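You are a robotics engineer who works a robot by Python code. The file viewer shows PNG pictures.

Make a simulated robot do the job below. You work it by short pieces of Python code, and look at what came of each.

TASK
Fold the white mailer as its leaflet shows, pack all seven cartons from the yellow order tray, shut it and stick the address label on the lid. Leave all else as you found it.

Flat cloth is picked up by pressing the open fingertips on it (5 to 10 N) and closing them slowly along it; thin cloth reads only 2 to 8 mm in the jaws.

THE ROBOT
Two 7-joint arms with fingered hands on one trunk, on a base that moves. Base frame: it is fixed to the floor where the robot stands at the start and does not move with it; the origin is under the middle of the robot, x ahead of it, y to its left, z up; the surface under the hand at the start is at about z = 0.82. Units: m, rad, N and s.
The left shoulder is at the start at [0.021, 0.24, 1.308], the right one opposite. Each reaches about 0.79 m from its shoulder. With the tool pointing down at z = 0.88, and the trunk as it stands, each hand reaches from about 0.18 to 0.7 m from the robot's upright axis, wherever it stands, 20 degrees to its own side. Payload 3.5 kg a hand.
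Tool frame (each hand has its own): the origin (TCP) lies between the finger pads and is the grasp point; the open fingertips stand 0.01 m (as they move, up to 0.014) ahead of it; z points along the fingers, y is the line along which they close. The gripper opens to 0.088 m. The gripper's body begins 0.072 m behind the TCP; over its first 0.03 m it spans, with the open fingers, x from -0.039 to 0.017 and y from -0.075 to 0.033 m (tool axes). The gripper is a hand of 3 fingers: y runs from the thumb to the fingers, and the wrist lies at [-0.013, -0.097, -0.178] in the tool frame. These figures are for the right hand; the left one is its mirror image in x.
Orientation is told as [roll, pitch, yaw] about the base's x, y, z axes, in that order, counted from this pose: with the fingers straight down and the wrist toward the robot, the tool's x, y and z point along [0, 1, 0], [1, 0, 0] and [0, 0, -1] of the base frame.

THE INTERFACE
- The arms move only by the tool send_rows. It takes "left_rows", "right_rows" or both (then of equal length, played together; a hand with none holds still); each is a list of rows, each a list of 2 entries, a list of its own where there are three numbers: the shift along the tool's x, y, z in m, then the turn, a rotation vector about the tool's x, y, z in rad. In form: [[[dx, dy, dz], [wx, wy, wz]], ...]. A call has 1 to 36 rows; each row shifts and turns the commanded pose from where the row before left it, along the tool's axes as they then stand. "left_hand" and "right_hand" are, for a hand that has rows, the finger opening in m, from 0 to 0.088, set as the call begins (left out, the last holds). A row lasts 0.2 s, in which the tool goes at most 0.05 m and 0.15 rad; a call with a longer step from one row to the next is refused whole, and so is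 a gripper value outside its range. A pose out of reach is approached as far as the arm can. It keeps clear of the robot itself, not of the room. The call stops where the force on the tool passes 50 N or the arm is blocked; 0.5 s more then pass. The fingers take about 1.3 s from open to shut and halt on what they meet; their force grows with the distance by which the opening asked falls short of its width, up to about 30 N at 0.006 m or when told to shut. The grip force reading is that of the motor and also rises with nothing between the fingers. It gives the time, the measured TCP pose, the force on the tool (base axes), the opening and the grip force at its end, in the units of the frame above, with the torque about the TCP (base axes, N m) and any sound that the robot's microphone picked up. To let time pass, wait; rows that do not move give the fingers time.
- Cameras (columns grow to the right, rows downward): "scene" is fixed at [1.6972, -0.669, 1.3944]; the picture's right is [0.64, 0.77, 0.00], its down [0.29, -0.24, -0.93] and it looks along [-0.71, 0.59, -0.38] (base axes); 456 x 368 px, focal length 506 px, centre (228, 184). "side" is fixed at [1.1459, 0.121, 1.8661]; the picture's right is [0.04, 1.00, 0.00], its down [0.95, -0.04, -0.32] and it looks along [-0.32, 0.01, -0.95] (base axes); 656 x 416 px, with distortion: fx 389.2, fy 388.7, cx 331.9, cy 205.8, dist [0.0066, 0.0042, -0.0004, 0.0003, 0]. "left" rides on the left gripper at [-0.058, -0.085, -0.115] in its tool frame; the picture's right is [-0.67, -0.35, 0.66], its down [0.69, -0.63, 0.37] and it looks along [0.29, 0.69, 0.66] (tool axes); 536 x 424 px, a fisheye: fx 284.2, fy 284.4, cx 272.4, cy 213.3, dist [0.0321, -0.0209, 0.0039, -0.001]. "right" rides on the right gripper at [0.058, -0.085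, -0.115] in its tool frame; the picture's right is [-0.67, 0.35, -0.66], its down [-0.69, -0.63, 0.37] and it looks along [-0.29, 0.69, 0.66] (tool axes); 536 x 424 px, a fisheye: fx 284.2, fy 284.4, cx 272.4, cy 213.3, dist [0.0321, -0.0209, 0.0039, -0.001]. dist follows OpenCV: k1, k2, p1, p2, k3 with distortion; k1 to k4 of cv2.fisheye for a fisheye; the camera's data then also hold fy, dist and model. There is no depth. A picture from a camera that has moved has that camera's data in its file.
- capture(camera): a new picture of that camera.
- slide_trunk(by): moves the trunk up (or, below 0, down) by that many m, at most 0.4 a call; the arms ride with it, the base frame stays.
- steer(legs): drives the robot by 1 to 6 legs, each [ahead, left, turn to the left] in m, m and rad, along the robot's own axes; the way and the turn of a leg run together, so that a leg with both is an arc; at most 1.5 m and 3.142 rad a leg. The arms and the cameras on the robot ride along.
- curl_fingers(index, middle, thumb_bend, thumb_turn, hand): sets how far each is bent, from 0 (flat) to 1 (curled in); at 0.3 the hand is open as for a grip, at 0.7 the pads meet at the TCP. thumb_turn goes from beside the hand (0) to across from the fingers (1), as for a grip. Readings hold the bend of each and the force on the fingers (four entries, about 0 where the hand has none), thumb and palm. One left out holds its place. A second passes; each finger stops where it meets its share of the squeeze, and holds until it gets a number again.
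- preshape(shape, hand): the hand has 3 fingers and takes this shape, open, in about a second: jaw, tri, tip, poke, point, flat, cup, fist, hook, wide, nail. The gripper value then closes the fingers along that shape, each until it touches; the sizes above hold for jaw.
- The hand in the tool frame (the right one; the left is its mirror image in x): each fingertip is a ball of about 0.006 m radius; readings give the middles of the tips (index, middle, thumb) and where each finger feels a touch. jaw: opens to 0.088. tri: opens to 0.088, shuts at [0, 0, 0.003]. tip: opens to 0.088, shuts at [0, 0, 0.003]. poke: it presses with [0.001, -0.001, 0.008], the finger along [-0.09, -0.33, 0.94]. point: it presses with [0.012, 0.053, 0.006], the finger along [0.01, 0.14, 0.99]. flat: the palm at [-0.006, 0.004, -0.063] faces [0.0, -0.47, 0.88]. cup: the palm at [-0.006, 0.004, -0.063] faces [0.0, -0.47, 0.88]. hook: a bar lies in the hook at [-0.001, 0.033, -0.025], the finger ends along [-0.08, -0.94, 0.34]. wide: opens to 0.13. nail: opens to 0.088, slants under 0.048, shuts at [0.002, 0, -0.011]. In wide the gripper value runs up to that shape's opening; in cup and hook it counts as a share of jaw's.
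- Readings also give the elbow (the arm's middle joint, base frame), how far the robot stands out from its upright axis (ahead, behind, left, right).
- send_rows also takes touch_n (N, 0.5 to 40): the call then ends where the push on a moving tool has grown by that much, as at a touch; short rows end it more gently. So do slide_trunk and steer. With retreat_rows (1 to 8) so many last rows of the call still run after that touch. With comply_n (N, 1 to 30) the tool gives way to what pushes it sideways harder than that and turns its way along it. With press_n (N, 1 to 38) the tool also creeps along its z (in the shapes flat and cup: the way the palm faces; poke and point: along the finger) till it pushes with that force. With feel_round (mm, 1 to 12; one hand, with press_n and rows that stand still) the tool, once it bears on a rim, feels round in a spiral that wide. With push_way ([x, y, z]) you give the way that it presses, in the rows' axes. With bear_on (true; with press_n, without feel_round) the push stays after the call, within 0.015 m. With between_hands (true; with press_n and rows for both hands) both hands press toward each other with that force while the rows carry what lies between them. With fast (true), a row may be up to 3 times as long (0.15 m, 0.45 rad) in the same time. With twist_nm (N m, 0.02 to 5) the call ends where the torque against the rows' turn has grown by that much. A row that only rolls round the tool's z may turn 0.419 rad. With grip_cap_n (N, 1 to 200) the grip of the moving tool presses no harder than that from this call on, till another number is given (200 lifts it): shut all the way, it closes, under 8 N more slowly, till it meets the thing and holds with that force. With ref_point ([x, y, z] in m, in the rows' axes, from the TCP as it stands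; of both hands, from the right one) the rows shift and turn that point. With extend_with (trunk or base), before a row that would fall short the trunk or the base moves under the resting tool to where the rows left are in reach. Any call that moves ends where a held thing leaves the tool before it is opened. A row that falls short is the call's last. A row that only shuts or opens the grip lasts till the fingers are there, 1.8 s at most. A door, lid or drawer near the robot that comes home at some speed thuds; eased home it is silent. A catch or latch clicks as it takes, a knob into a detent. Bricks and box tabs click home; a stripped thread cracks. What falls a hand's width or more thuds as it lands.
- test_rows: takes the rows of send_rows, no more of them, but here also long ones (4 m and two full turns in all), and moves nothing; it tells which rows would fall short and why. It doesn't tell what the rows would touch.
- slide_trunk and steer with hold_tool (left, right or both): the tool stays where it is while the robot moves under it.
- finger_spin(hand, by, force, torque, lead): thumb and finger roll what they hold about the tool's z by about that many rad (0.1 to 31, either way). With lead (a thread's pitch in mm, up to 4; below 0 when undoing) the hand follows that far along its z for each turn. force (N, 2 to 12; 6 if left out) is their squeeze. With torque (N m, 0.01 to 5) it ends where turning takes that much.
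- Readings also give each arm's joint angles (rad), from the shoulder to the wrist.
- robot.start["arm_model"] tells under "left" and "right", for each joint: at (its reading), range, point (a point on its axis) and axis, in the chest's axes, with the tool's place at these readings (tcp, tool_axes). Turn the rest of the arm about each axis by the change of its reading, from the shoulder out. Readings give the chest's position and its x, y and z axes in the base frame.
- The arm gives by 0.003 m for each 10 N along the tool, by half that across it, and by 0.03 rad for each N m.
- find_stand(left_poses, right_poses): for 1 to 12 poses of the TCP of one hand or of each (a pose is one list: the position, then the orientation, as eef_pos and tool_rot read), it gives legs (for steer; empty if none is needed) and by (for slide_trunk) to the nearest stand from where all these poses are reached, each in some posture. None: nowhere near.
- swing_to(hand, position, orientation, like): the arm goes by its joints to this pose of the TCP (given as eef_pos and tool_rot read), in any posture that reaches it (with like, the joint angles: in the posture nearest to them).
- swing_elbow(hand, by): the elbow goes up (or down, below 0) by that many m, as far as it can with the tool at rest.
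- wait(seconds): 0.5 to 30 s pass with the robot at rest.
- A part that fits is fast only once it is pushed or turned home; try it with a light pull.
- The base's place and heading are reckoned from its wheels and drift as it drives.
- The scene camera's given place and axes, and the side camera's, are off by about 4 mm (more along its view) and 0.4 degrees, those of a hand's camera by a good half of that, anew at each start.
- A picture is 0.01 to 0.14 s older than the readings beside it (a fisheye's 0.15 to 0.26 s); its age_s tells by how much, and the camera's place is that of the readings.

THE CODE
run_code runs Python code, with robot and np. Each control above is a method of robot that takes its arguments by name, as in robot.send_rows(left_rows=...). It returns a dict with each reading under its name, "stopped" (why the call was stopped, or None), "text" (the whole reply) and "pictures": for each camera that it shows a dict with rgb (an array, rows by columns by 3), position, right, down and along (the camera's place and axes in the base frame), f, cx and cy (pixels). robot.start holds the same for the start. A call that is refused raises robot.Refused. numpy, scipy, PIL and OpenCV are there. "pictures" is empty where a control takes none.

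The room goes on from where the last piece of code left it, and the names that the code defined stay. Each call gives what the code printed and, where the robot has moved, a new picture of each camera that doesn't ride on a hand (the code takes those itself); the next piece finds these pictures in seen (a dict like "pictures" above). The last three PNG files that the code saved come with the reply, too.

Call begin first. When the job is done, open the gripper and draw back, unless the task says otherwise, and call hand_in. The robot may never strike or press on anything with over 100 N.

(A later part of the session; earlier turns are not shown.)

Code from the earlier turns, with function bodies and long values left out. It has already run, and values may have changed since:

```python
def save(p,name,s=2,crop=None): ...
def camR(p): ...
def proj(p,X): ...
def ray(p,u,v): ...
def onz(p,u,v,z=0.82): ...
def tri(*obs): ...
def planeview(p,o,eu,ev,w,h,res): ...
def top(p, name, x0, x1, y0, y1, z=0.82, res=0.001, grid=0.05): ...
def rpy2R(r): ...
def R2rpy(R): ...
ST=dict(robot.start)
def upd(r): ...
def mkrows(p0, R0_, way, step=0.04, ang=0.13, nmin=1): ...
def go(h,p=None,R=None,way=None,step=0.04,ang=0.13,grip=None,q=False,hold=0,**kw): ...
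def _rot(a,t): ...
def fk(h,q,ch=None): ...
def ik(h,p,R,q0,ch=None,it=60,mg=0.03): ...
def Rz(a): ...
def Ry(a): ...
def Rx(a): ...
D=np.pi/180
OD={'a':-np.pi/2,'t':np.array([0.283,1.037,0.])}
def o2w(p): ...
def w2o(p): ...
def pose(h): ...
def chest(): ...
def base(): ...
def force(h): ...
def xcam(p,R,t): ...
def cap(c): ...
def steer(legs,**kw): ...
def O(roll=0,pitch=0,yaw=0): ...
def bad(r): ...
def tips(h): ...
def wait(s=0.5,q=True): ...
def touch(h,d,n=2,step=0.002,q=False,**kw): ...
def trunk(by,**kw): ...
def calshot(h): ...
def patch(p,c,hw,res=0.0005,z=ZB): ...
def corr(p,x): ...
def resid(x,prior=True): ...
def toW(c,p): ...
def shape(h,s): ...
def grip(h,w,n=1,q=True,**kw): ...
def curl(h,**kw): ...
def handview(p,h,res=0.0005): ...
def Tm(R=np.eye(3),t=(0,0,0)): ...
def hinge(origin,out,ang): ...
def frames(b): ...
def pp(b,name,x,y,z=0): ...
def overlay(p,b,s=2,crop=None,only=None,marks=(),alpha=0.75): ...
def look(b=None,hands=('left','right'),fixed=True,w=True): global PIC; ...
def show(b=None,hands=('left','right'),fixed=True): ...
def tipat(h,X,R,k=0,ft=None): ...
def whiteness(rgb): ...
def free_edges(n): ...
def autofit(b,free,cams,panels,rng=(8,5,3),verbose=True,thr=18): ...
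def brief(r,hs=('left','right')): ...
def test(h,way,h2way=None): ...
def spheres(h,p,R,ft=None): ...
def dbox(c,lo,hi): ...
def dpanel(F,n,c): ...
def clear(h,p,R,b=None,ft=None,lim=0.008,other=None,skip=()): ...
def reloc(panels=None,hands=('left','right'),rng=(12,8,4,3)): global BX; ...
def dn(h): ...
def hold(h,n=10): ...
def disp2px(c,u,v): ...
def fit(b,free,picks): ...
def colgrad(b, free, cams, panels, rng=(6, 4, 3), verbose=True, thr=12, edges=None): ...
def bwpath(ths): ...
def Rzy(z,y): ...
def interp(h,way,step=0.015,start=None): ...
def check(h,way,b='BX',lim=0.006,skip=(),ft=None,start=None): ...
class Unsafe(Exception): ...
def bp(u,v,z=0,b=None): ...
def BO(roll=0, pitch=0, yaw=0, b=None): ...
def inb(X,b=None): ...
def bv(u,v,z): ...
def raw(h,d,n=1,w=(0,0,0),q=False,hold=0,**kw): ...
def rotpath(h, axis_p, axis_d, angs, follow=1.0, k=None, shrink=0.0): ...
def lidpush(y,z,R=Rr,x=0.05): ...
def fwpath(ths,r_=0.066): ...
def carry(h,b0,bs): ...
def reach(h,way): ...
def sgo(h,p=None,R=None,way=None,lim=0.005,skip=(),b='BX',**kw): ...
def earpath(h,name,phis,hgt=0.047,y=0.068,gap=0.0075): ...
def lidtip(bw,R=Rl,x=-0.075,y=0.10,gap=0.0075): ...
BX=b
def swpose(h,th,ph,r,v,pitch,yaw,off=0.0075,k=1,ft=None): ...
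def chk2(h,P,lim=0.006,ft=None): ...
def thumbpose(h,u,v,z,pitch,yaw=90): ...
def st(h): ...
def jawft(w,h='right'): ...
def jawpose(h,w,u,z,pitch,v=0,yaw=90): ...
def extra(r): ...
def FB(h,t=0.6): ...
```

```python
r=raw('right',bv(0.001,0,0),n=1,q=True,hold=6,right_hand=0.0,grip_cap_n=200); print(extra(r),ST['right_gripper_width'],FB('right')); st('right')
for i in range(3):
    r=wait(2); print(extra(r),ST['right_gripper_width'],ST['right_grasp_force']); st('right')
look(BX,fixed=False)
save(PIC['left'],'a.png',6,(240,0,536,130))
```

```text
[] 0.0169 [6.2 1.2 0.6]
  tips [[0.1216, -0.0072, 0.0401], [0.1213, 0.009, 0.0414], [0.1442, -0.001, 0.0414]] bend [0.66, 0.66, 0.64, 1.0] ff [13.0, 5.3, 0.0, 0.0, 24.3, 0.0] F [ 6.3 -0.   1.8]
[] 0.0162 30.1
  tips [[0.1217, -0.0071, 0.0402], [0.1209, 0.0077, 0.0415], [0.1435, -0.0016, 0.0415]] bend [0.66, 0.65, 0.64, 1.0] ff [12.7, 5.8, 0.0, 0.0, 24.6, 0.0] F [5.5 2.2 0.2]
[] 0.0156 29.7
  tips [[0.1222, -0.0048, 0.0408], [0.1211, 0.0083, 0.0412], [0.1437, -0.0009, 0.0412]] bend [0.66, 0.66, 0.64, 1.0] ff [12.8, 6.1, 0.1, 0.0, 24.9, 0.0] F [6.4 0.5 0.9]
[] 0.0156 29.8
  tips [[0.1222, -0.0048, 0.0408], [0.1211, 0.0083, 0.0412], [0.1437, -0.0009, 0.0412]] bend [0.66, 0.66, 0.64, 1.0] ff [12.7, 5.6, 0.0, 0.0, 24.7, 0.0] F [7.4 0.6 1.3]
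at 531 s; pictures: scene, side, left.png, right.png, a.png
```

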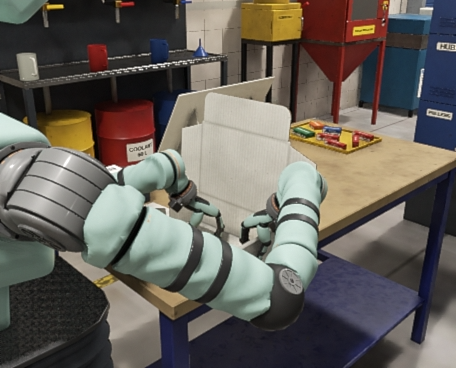

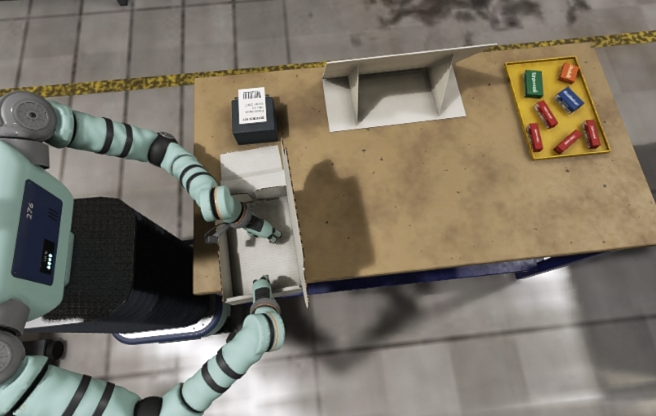

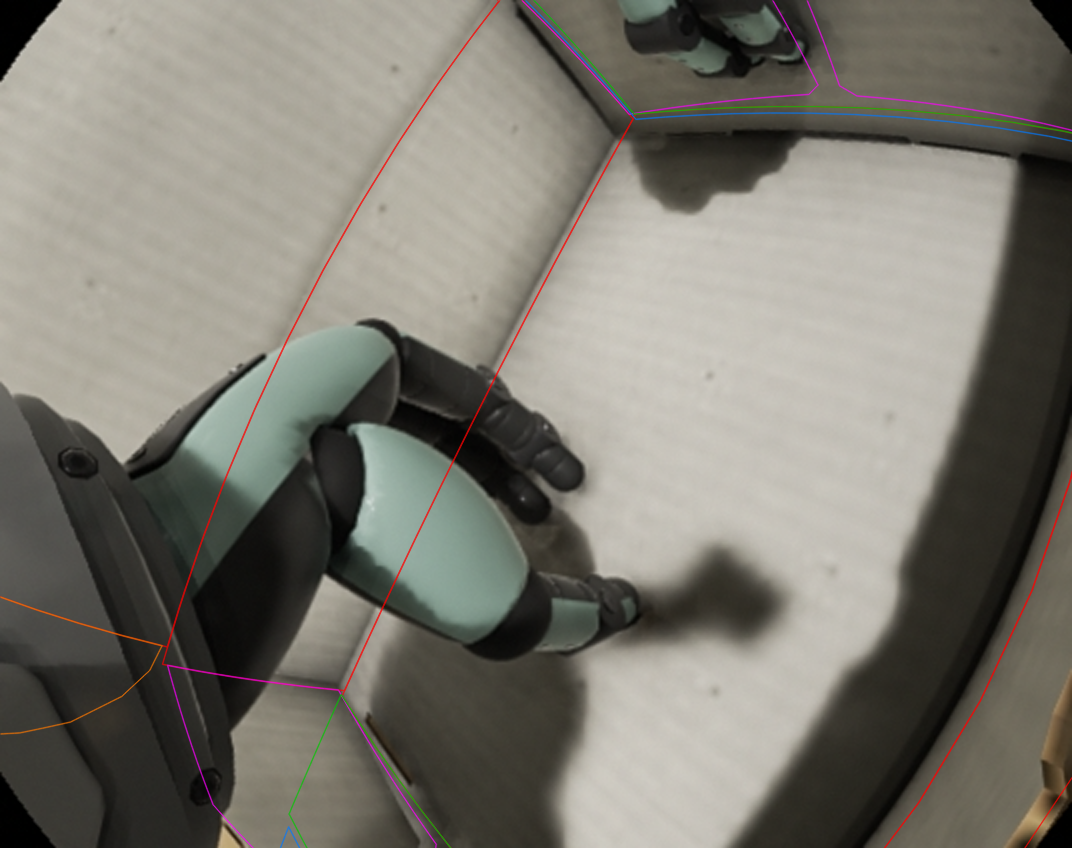

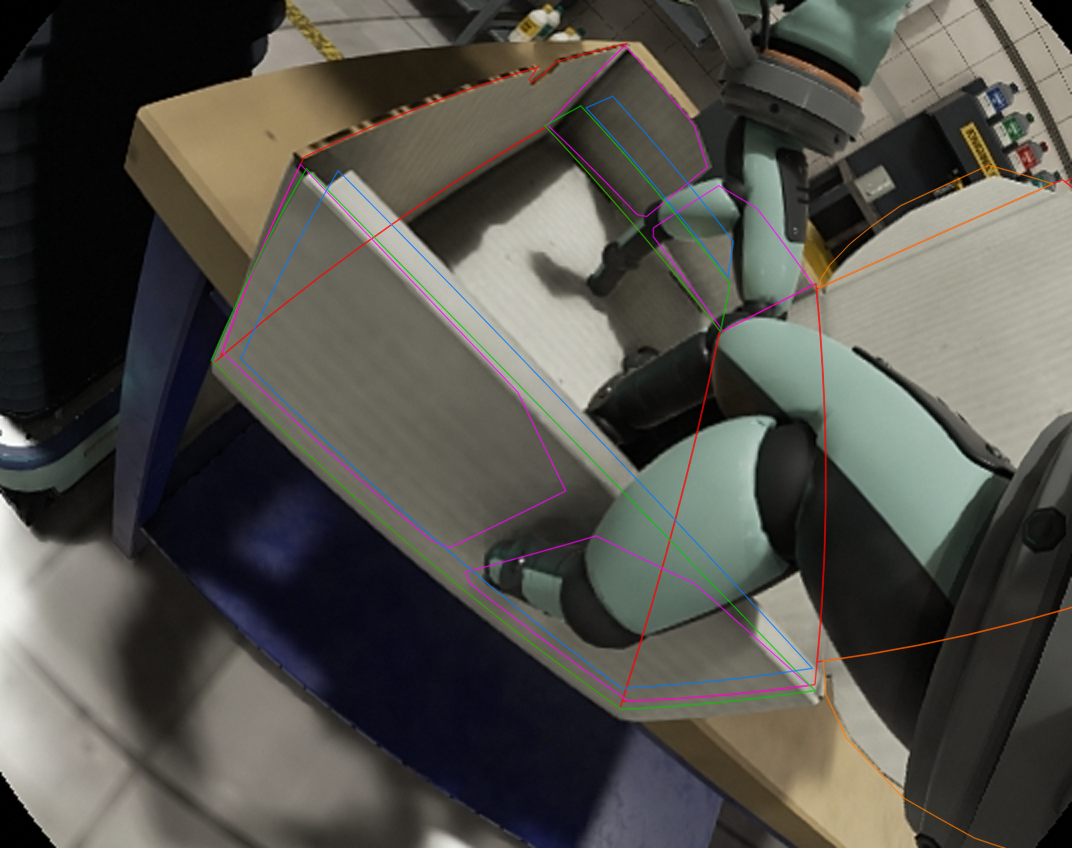

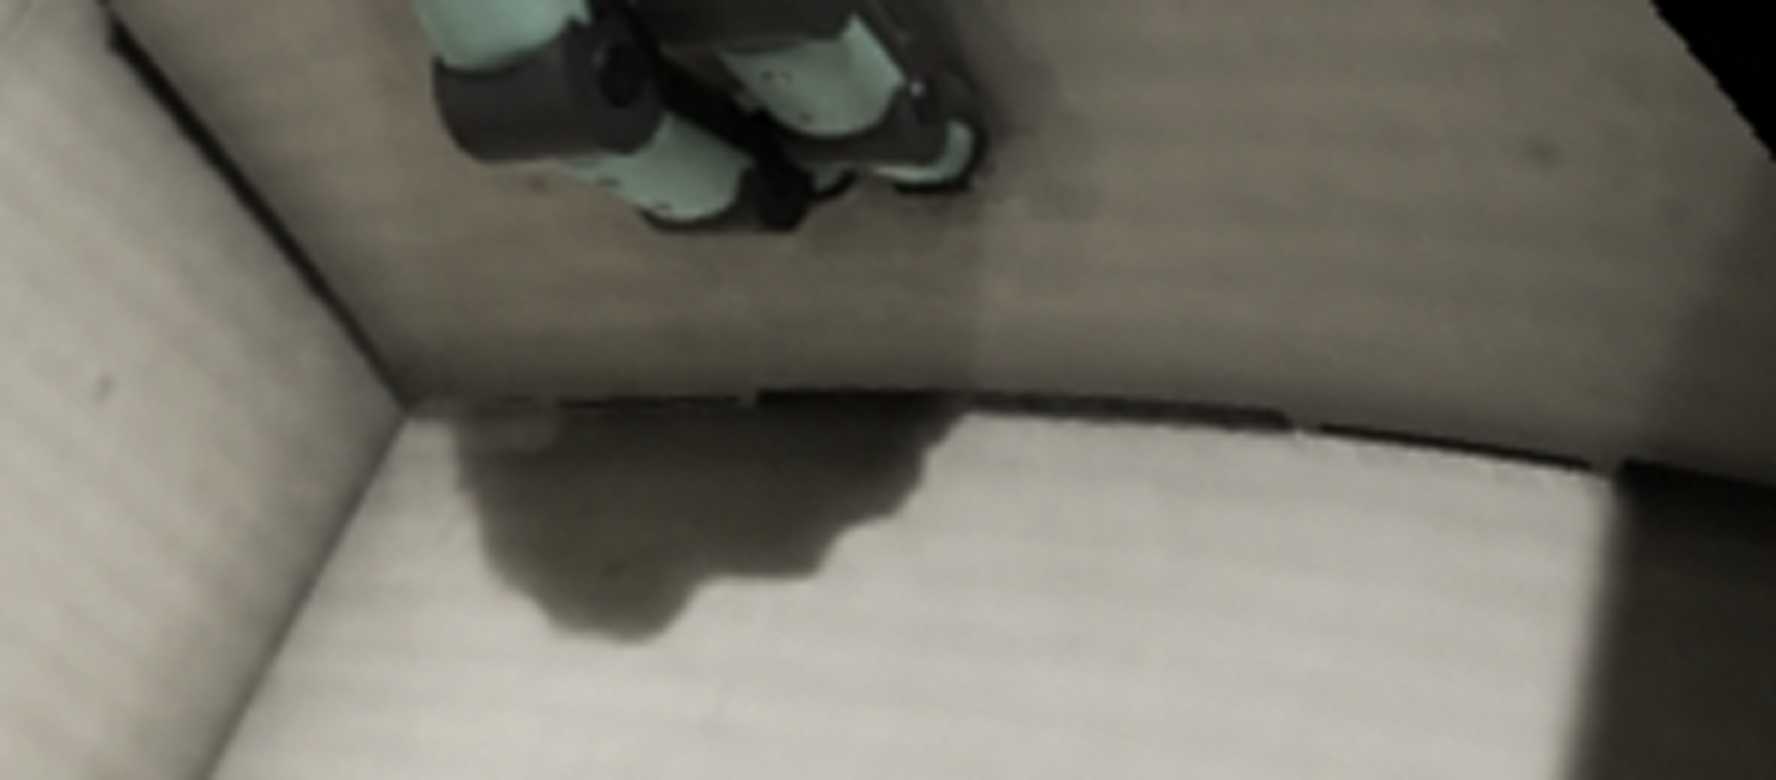

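```python
for i in range(3):
    r=raw('right',bv(0.0015,0,0),n=2,q=True,hold=3); e=extra(r); r=wait(1.0); e+=extra(r); f=FB('right'); print(e,ST['right_gripper_width'],f); st('right')
    if e or f[0]<-5: break
look(BX,fixed=False)
save(PIC['left'],'a.png',6,(240,0,536,130))
```

```text
[] 0.0156 [5.2 1.2 0.9]
  tips [[0.1232, -0.003, 0.0402], [0.1217, 0.0085, 0.0416], [0.1427, -0.0011, 0.0415]] bend [0.66, 0.66, 0.65, 1.0] ff [12.9, 5.9, 0.0, 0.1, 23.2, 0.0] F [4.5 1.9 1.4]
[] 0.0151 [4.  1.9 0.7]
  tips [[0.1242, -0.0044, 0.0396], [0.1238, 0.0126, 0.0396], [0.1441, 0.0019, 0.0409]] bend [0.66, 0.66, 0.65, 1.0] ff [13.9, 5.7, 0.0, 0.1, 23.4, 0.0] F [3.6 2.  1.2]
[] 0.0152 [2.5 1.4 0.2]
  tips [[0.1249, -0.0074, 0.0392], [0.1245, 0.0096, 0.0392], [0.1433, -0.0013, 0.0403]] bend [0.67, 0.66, 0.65, 1.0] ff [13.7, 5.3, 0.1, 0.0, 21.2, 0.1] F [ 2.1  1.7 -0.2]
at 540 s; pictures: scene, side, left.png, right.png, a.png
```

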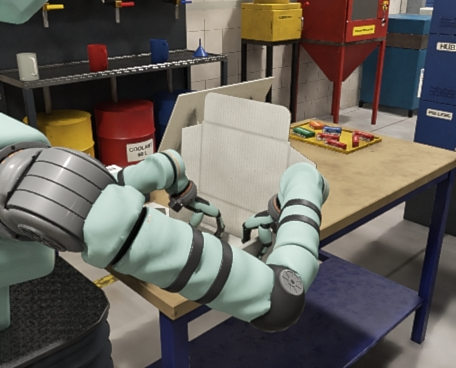

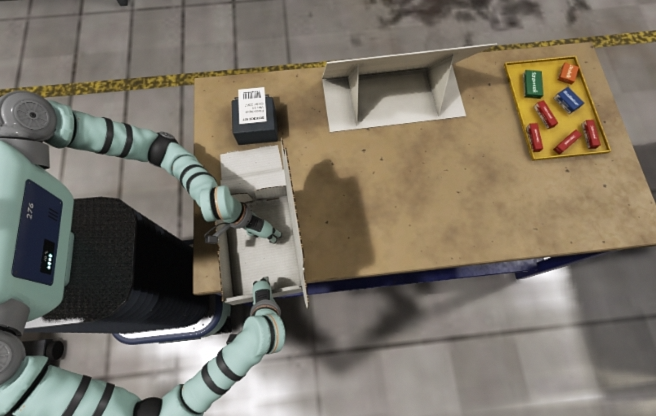

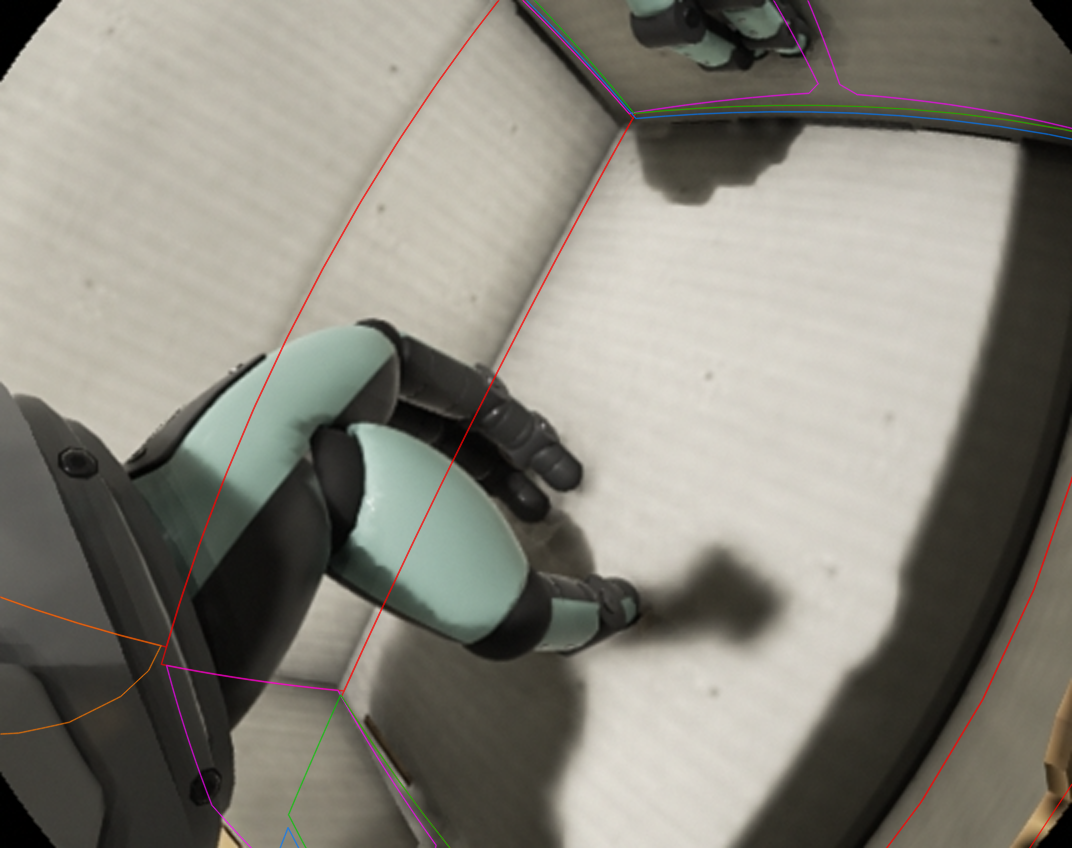

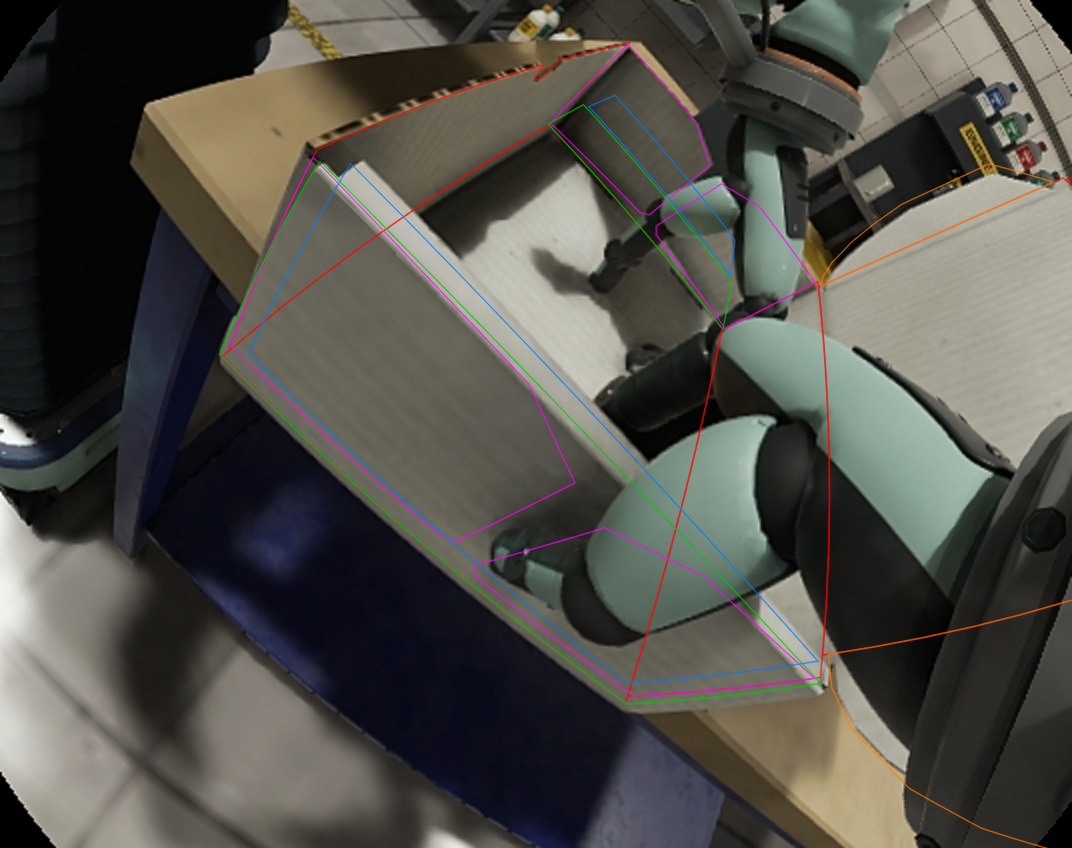

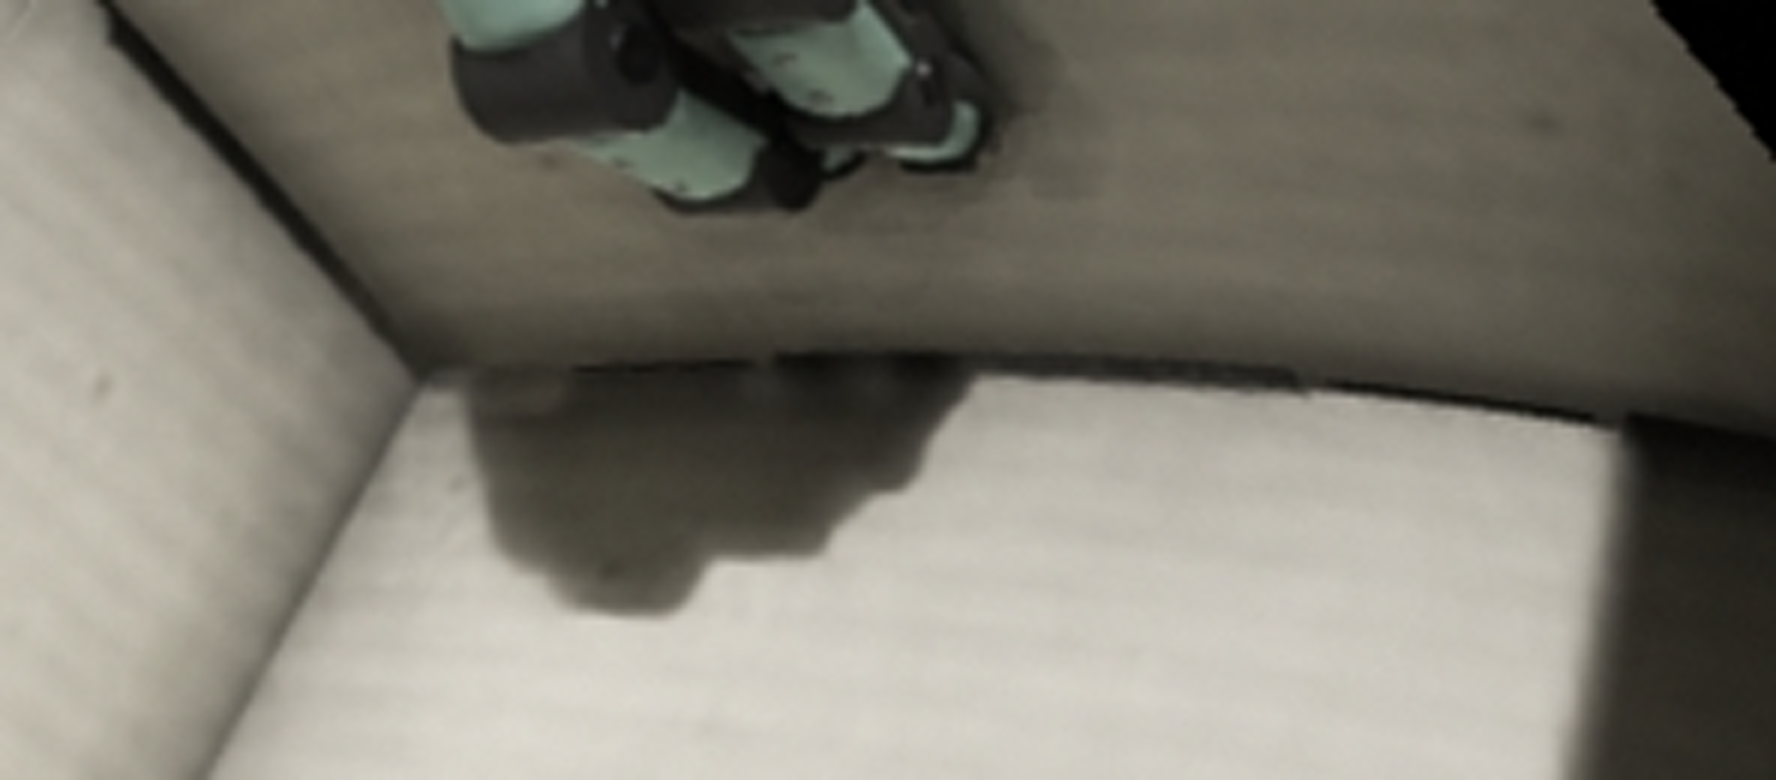

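```python
for i in range(4):
    r=raw('right',bv(0.0015,0,0),n=2,q=True,hold=3); e=extra(r); r=wait(1.0); e+=extra(r); f=FB('right'); print(e,ST['right_gripper_width'],f); st('right')
    if e or f[0]<-5: break
look(BX,fixed=False)
save(PIC['left'],'a.png',6,(240,0,536,130))
```

```text
[] 0.0105 [0.8 1.  0.2]
  tips [[0.1286, -0.0043, 0.041], [0.1282, 0.011, 0.041], [0.1437, 0.0013, 0.0423]] bend [0.68, 0.68, 0.67, 1.0] ff [15.2, 7.7, 0.0, 0.1, 23.8, 0.1] F [ 1.2  1.2 -0.1]
[] 0.0104 [-2.2  0.7  0.2]
  tips [[0.1282, -0.006, 0.0403], [0.1277, 0.0095, 0.0412], [0.1434, -0.0004, 0.042]] bend [0.67, 0.67, 0.68, 1.0] ff [16.7, 8.8, 0.0, 0.0, 22.6, 0.1] F [-2.7  2.6  0.9]
[] 0.011 [-4.4  1.7 -0. ]
  tips [[0.1294, -0.0046, 0.041], [0.1278, 0.0077, 0.0417], [0.1453, -0.0015, 0.0416]] bend [0.67, 0.67, 0.68, 1.0] ff [14.9, 9.7, 0.1, 0.0, 20.4, 0.0] F [-3.6  2.4  0.6]
[] 0.0111 [-7.4  1.5  0.4]
  tips [[0.1298, -0.0058, 0.0406], [0.1278, 0.0077, 0.0403], [0.1445, -0.002, 0.0403]] bend [0.67, 0.67, 0.68, 1.0] ff [17.4, 9.9, 0.1, 0.0, 20.0, 0.0] F [-6.6  1.   0.1]
at 553 s; pictures: scene, side, left.png, right.png, a.png
```

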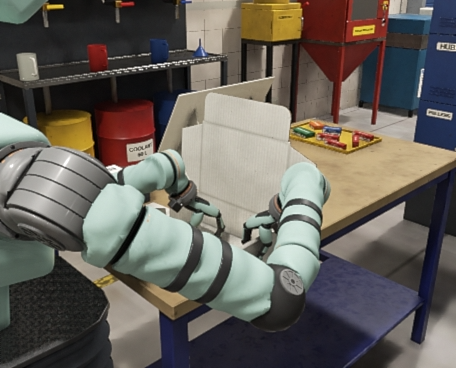

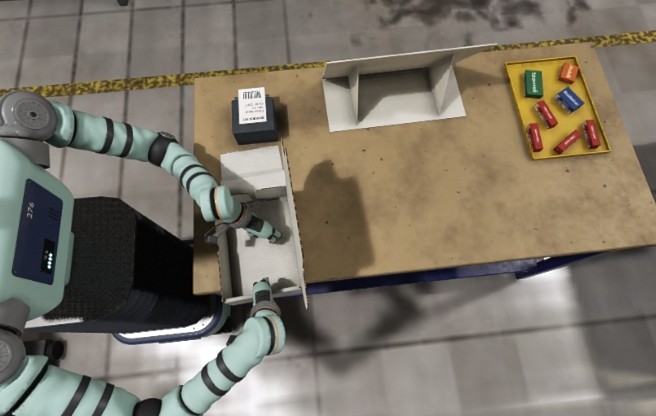

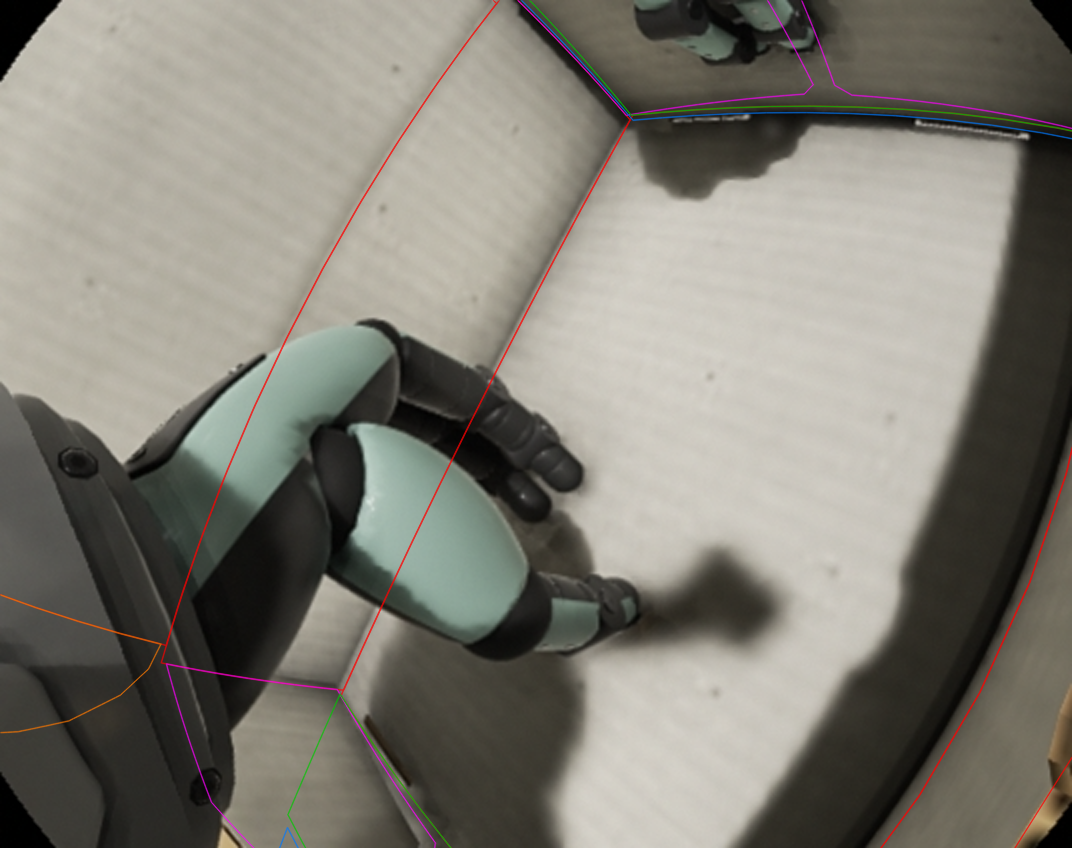

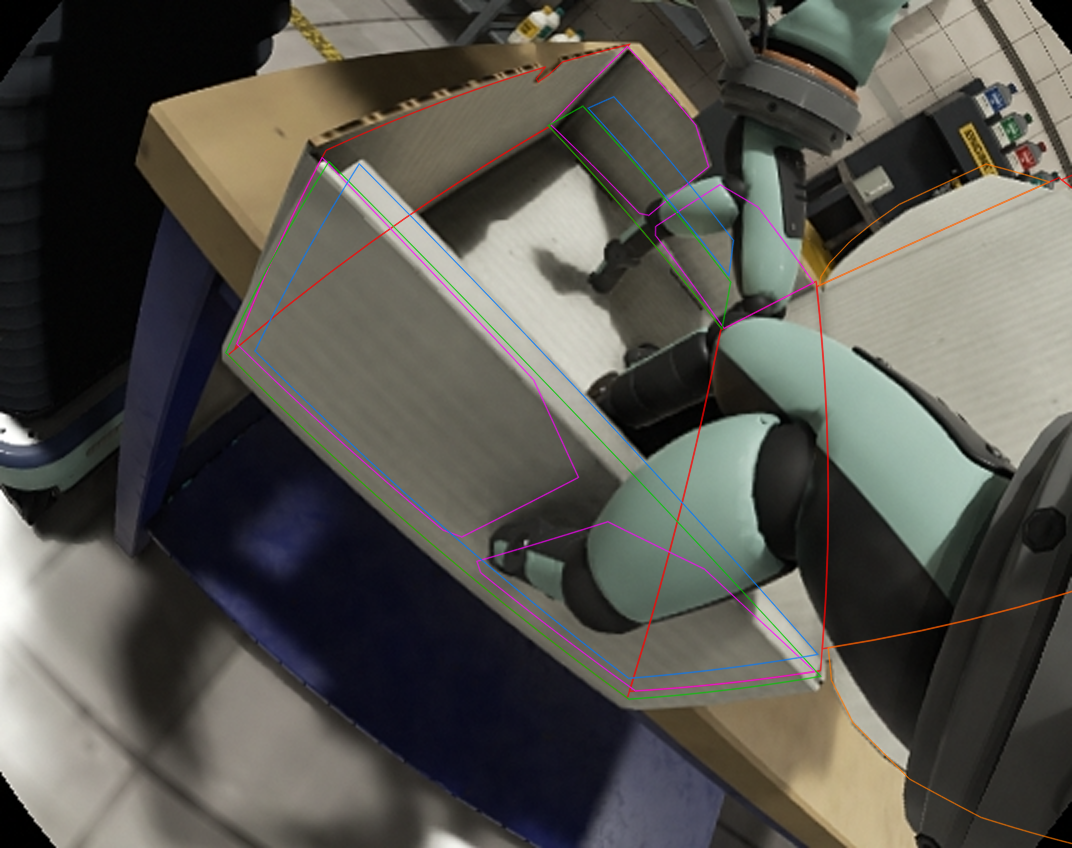

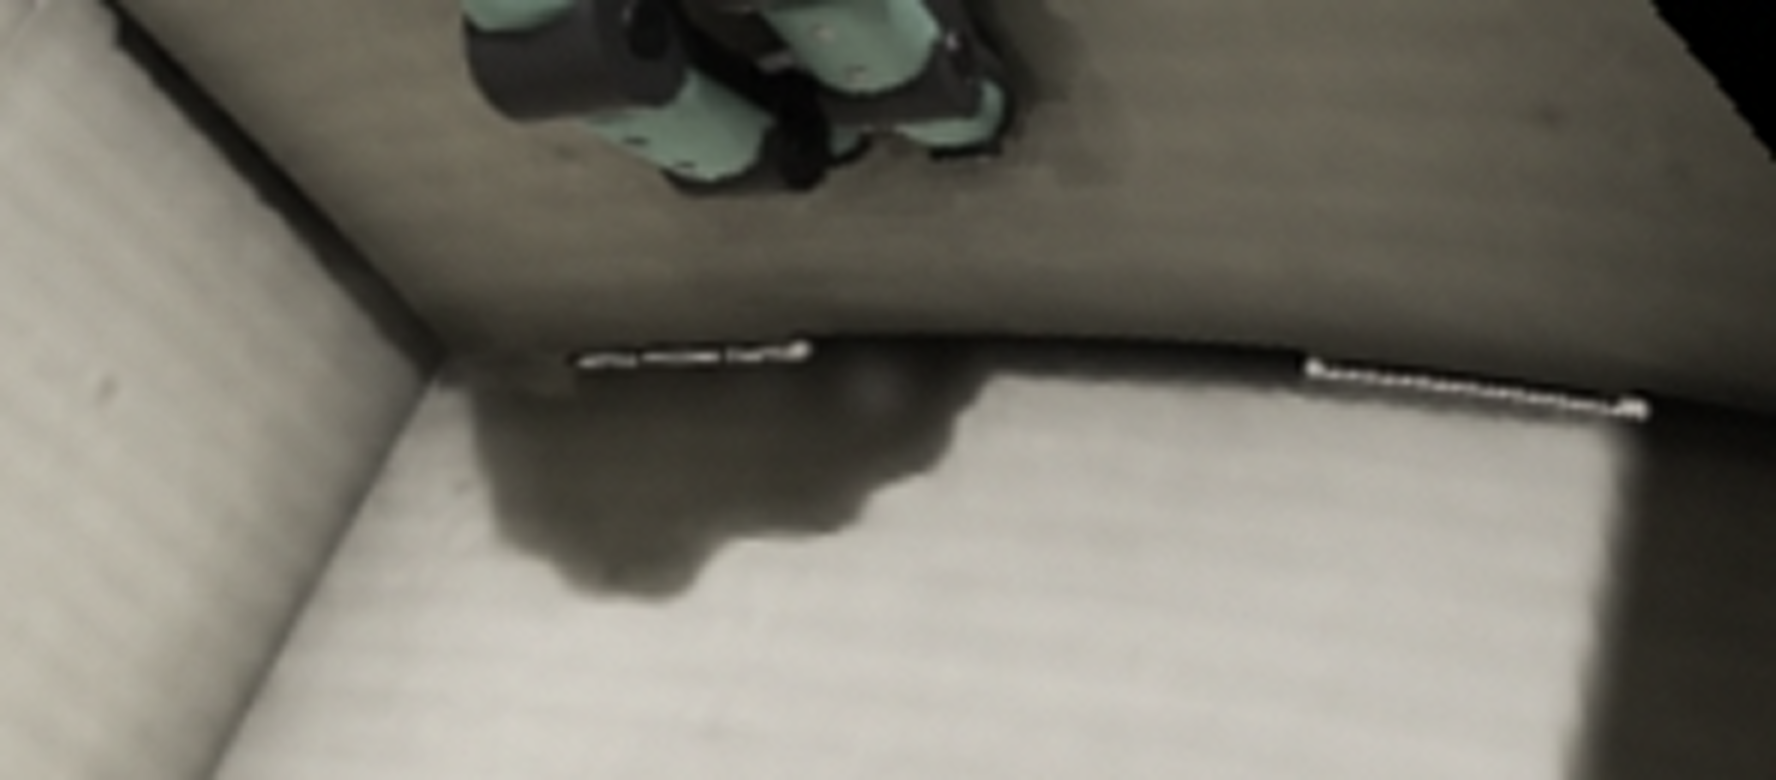

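```python
print([ (k,ST[k]) for k in ST if 'sound' in k.lower() or 'heard' in k.lower()])
_upd=upd
def upd(r):
    for t in r['text'].split('\n'):
        if any(k in t.lower() for k in('sound','click','heard','thud','crack')): print('  !!',t[:200])
    return _upd(r)
raw('right',bv(-0.004,0,0),n=3,q=True)
grip('right',0.022,n=5); wait(0.6); st('right')
grip('right',0.04,n=5); wait(0.6); st('right')
look(BX,fixed=False)
save(PIC['left'],'a.png',6,(240,0,536,130))
```

```text
[]
  tips [[0.1215, -0.0066, 0.0372], [0.1204, 0.0073, 0.0371], [0.1536, -0.0008, 0.0383]] bend [0.61, 0.6, 0.59, 1.0] ff [0.0, 0.0, 0.0, 0.0, 0.1, 0.0] F [-0.6  0.8 -0.6]
  tips [[0.1115, -0.006, 0.0375], [0.1113, 0.0078, 0.0372], [0.163, -0.0013, 0.0379]] bend [0.52, 0.52, 0.5, 1.0] ff [0.0, 0.0, 0.0, 0.0, 0.1, 0.1] F [-0.4 -0.7  0. ]
at 560 s; pictures: scene, side, left.png, right.png, a.png
```

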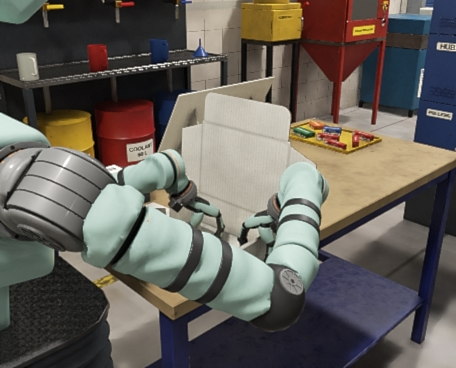

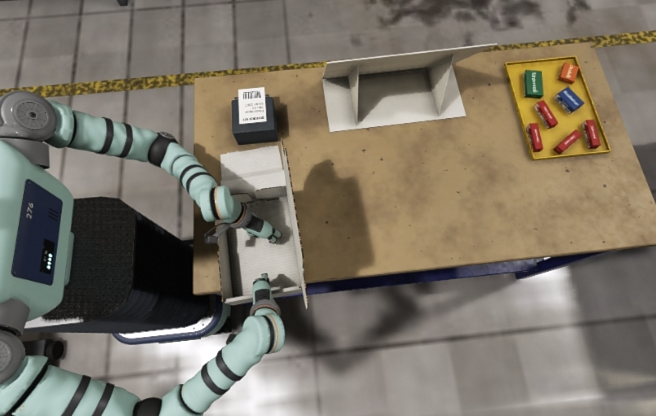

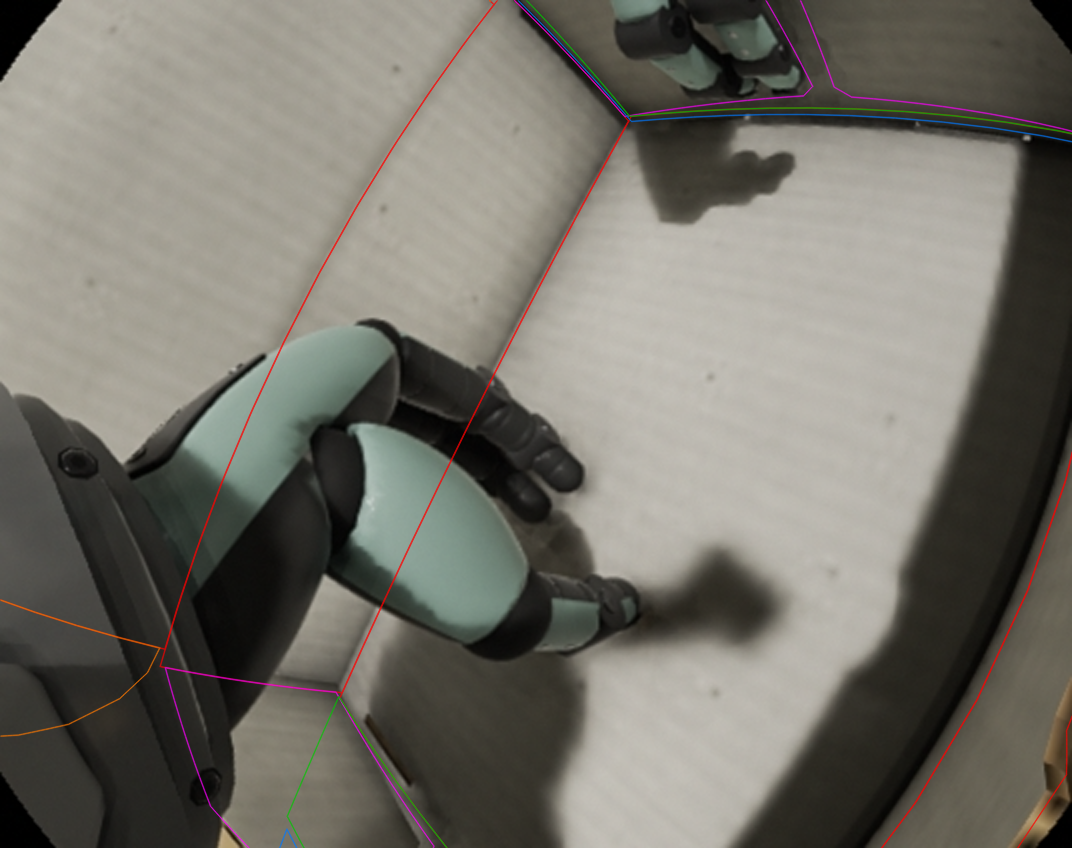

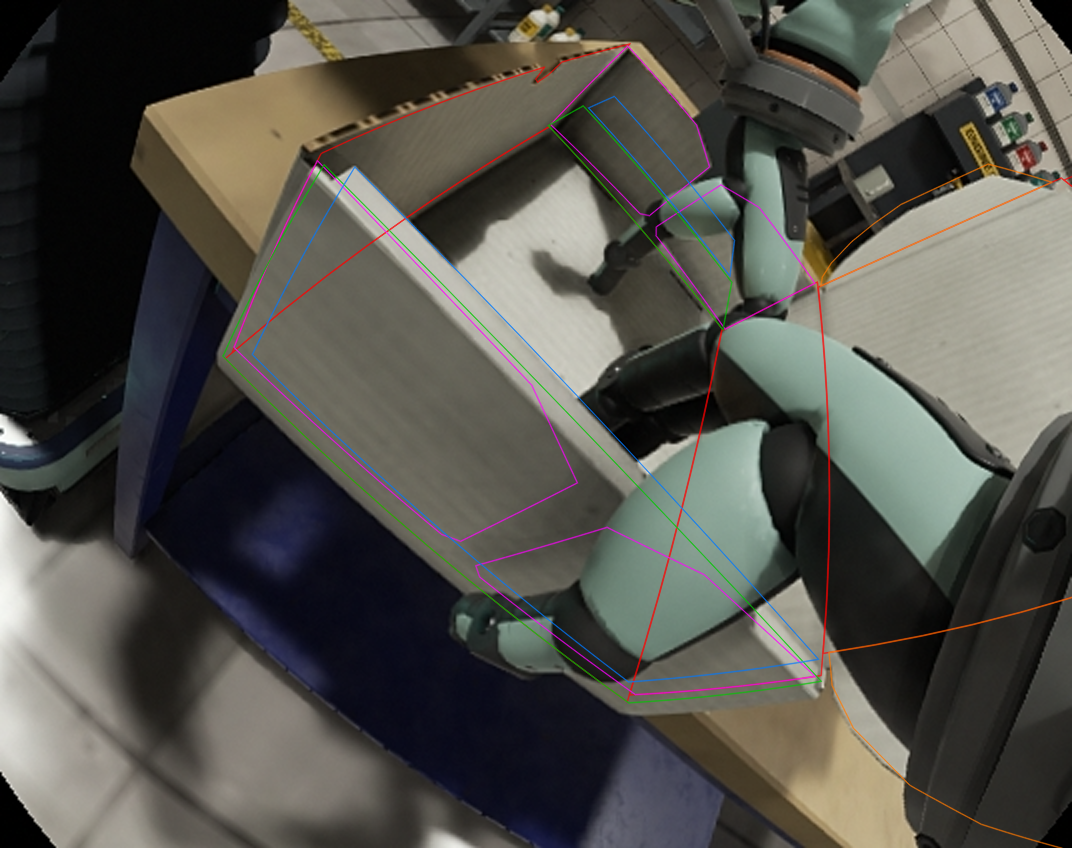

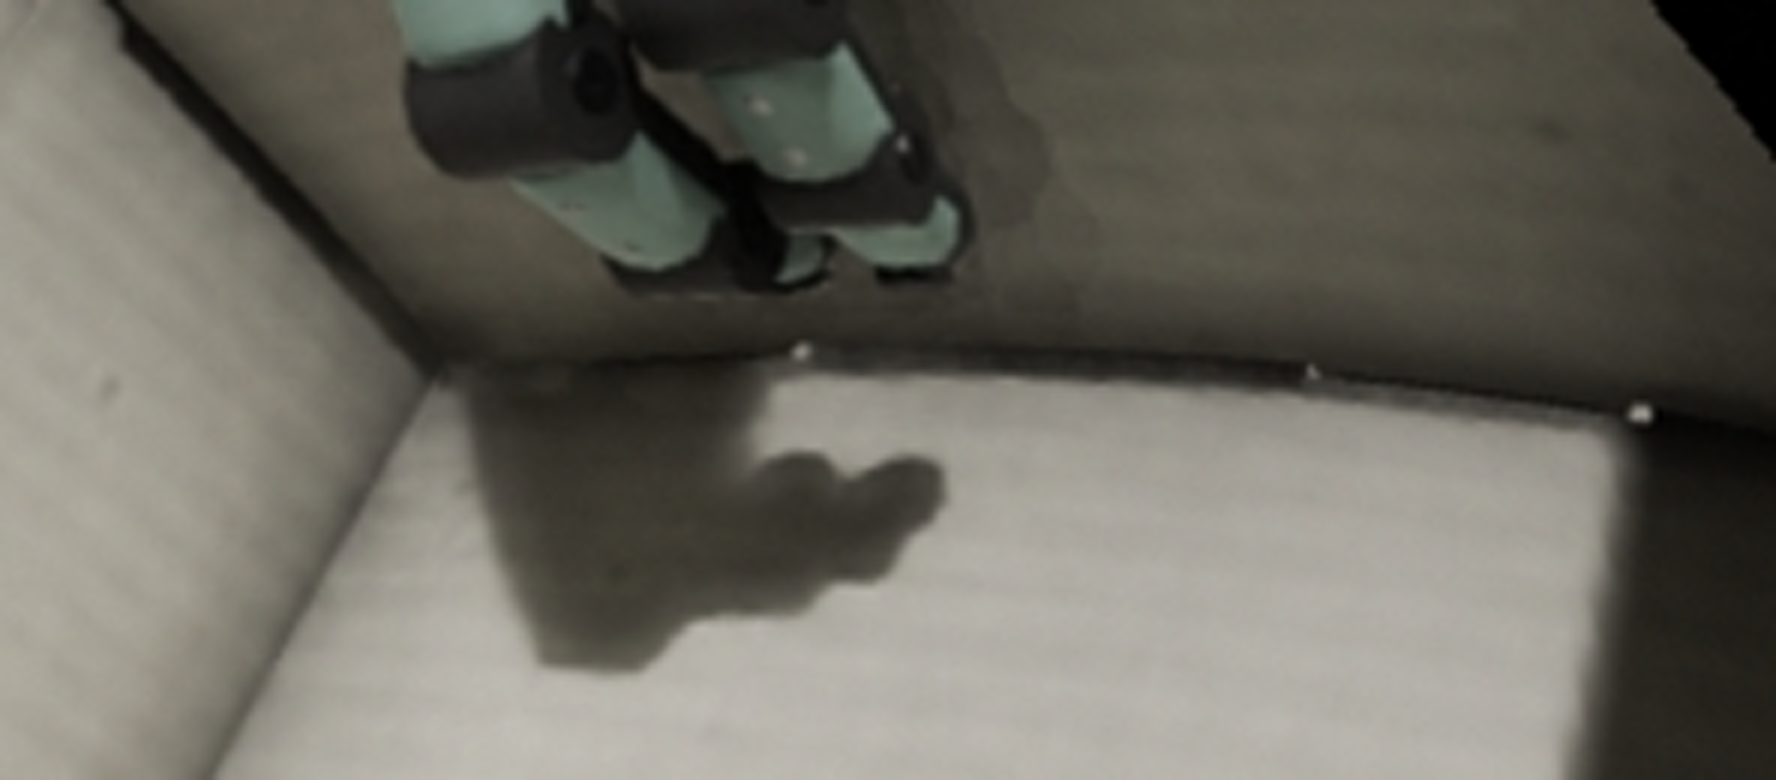

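```python
print([k for k in ST if not k.startswith(('left','right'))]); print([k for k in ST if k.startswith('right')])
p,R=pose('right')
go('right',p+[0,0,0.075],R,step=0.02)
sgo('right',way=[(bp(0.2,-0.06,0.15),BO(0,-10,50))])
look(BX)
BX=colgrad(BX,['X','Y','yaw','fw','bw','lid'],['side','scene','right'],['fw','lid','tuck','wL','wR','sR','iL','sL'],rng=(4,3))
show(BX)
```

```text
['stopped', 'text', 'time_s', 'trunk travel left (down, up)', 'robot x, y, heading', 'stands out', 'chest position', 'chest axes', 'pictures', 'arm_model', 'stopped in row 11 (right hand)', 'stopped in row 10 (right hand)', 'stopped in row 12 (right hand)', 'stopped in row 5 (right hand)', 'stopped in row 9 (right hand)', 'stopped in row 4 (right hand)', 'stopped in row 7 (left hand)', 'stopped in row 4 (left hand)', 'stopped in row 7 (right hand)', 'stopped in row 14 (left hand)', 'stopped in row 11 (left hand)', 'stopped in row 13 (right hand)', 'stopped in row 6 (left hand)']
['right_eef_pos', 'right_tool_rot', 'right_ft_force', 'right_torque', 'right_gripper_width', 'right_grasp_force', 'right_shape', 'right_bend', 'right_finger forces', 'right_fingertips', 'right_joint angles', 'right_elbow', "right joints allow a turn about the tool's z of", 'right_mean force', 'right hand out of reach, approached as far as the arm can', 'right_touch', 'right_still pressing with']
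t=561.2 stop=None
 r p=[0.2015, -0.0424, 0.937] rpy=[-0.1, 0.2, 93.9] F=[-0.8, -1.4, -1.3] w=0.0398 g=0.0 ff=[0.1, 0.0, 0.0, 0.0, 0.0, 0.1] q=[0.97, 0.74, -0.51, 1.57, 2.16, -1.85, -0.28] el=[-0.01, -0.29, 1.03]
t=562.9 stop=None
 r p=[0.1493, -0.1112, 0.9711] rpy=[0.2, -10.3, 54.7] F=[1.1, 0.6, 0.5] w=0.0398 g=0.0 ff=[0.0, 0.1, 0.0, 0.0, 0.0, 0.1] q=[0.51, 1.01, -0.15, 2.12, 1.8, -1.44, 0.22] el=[-0.13, -0.38, 1.01]
{'X': 0.1924, 'Y': 0.095, 'yaw': 273.9, 'fw': 85.7, 'bw': 89.0, 'lid': -4.0} n [218, 192, 135] med 0.91
at 563 s; pictures: scene, side, fixed.png, left.png, right.png
```

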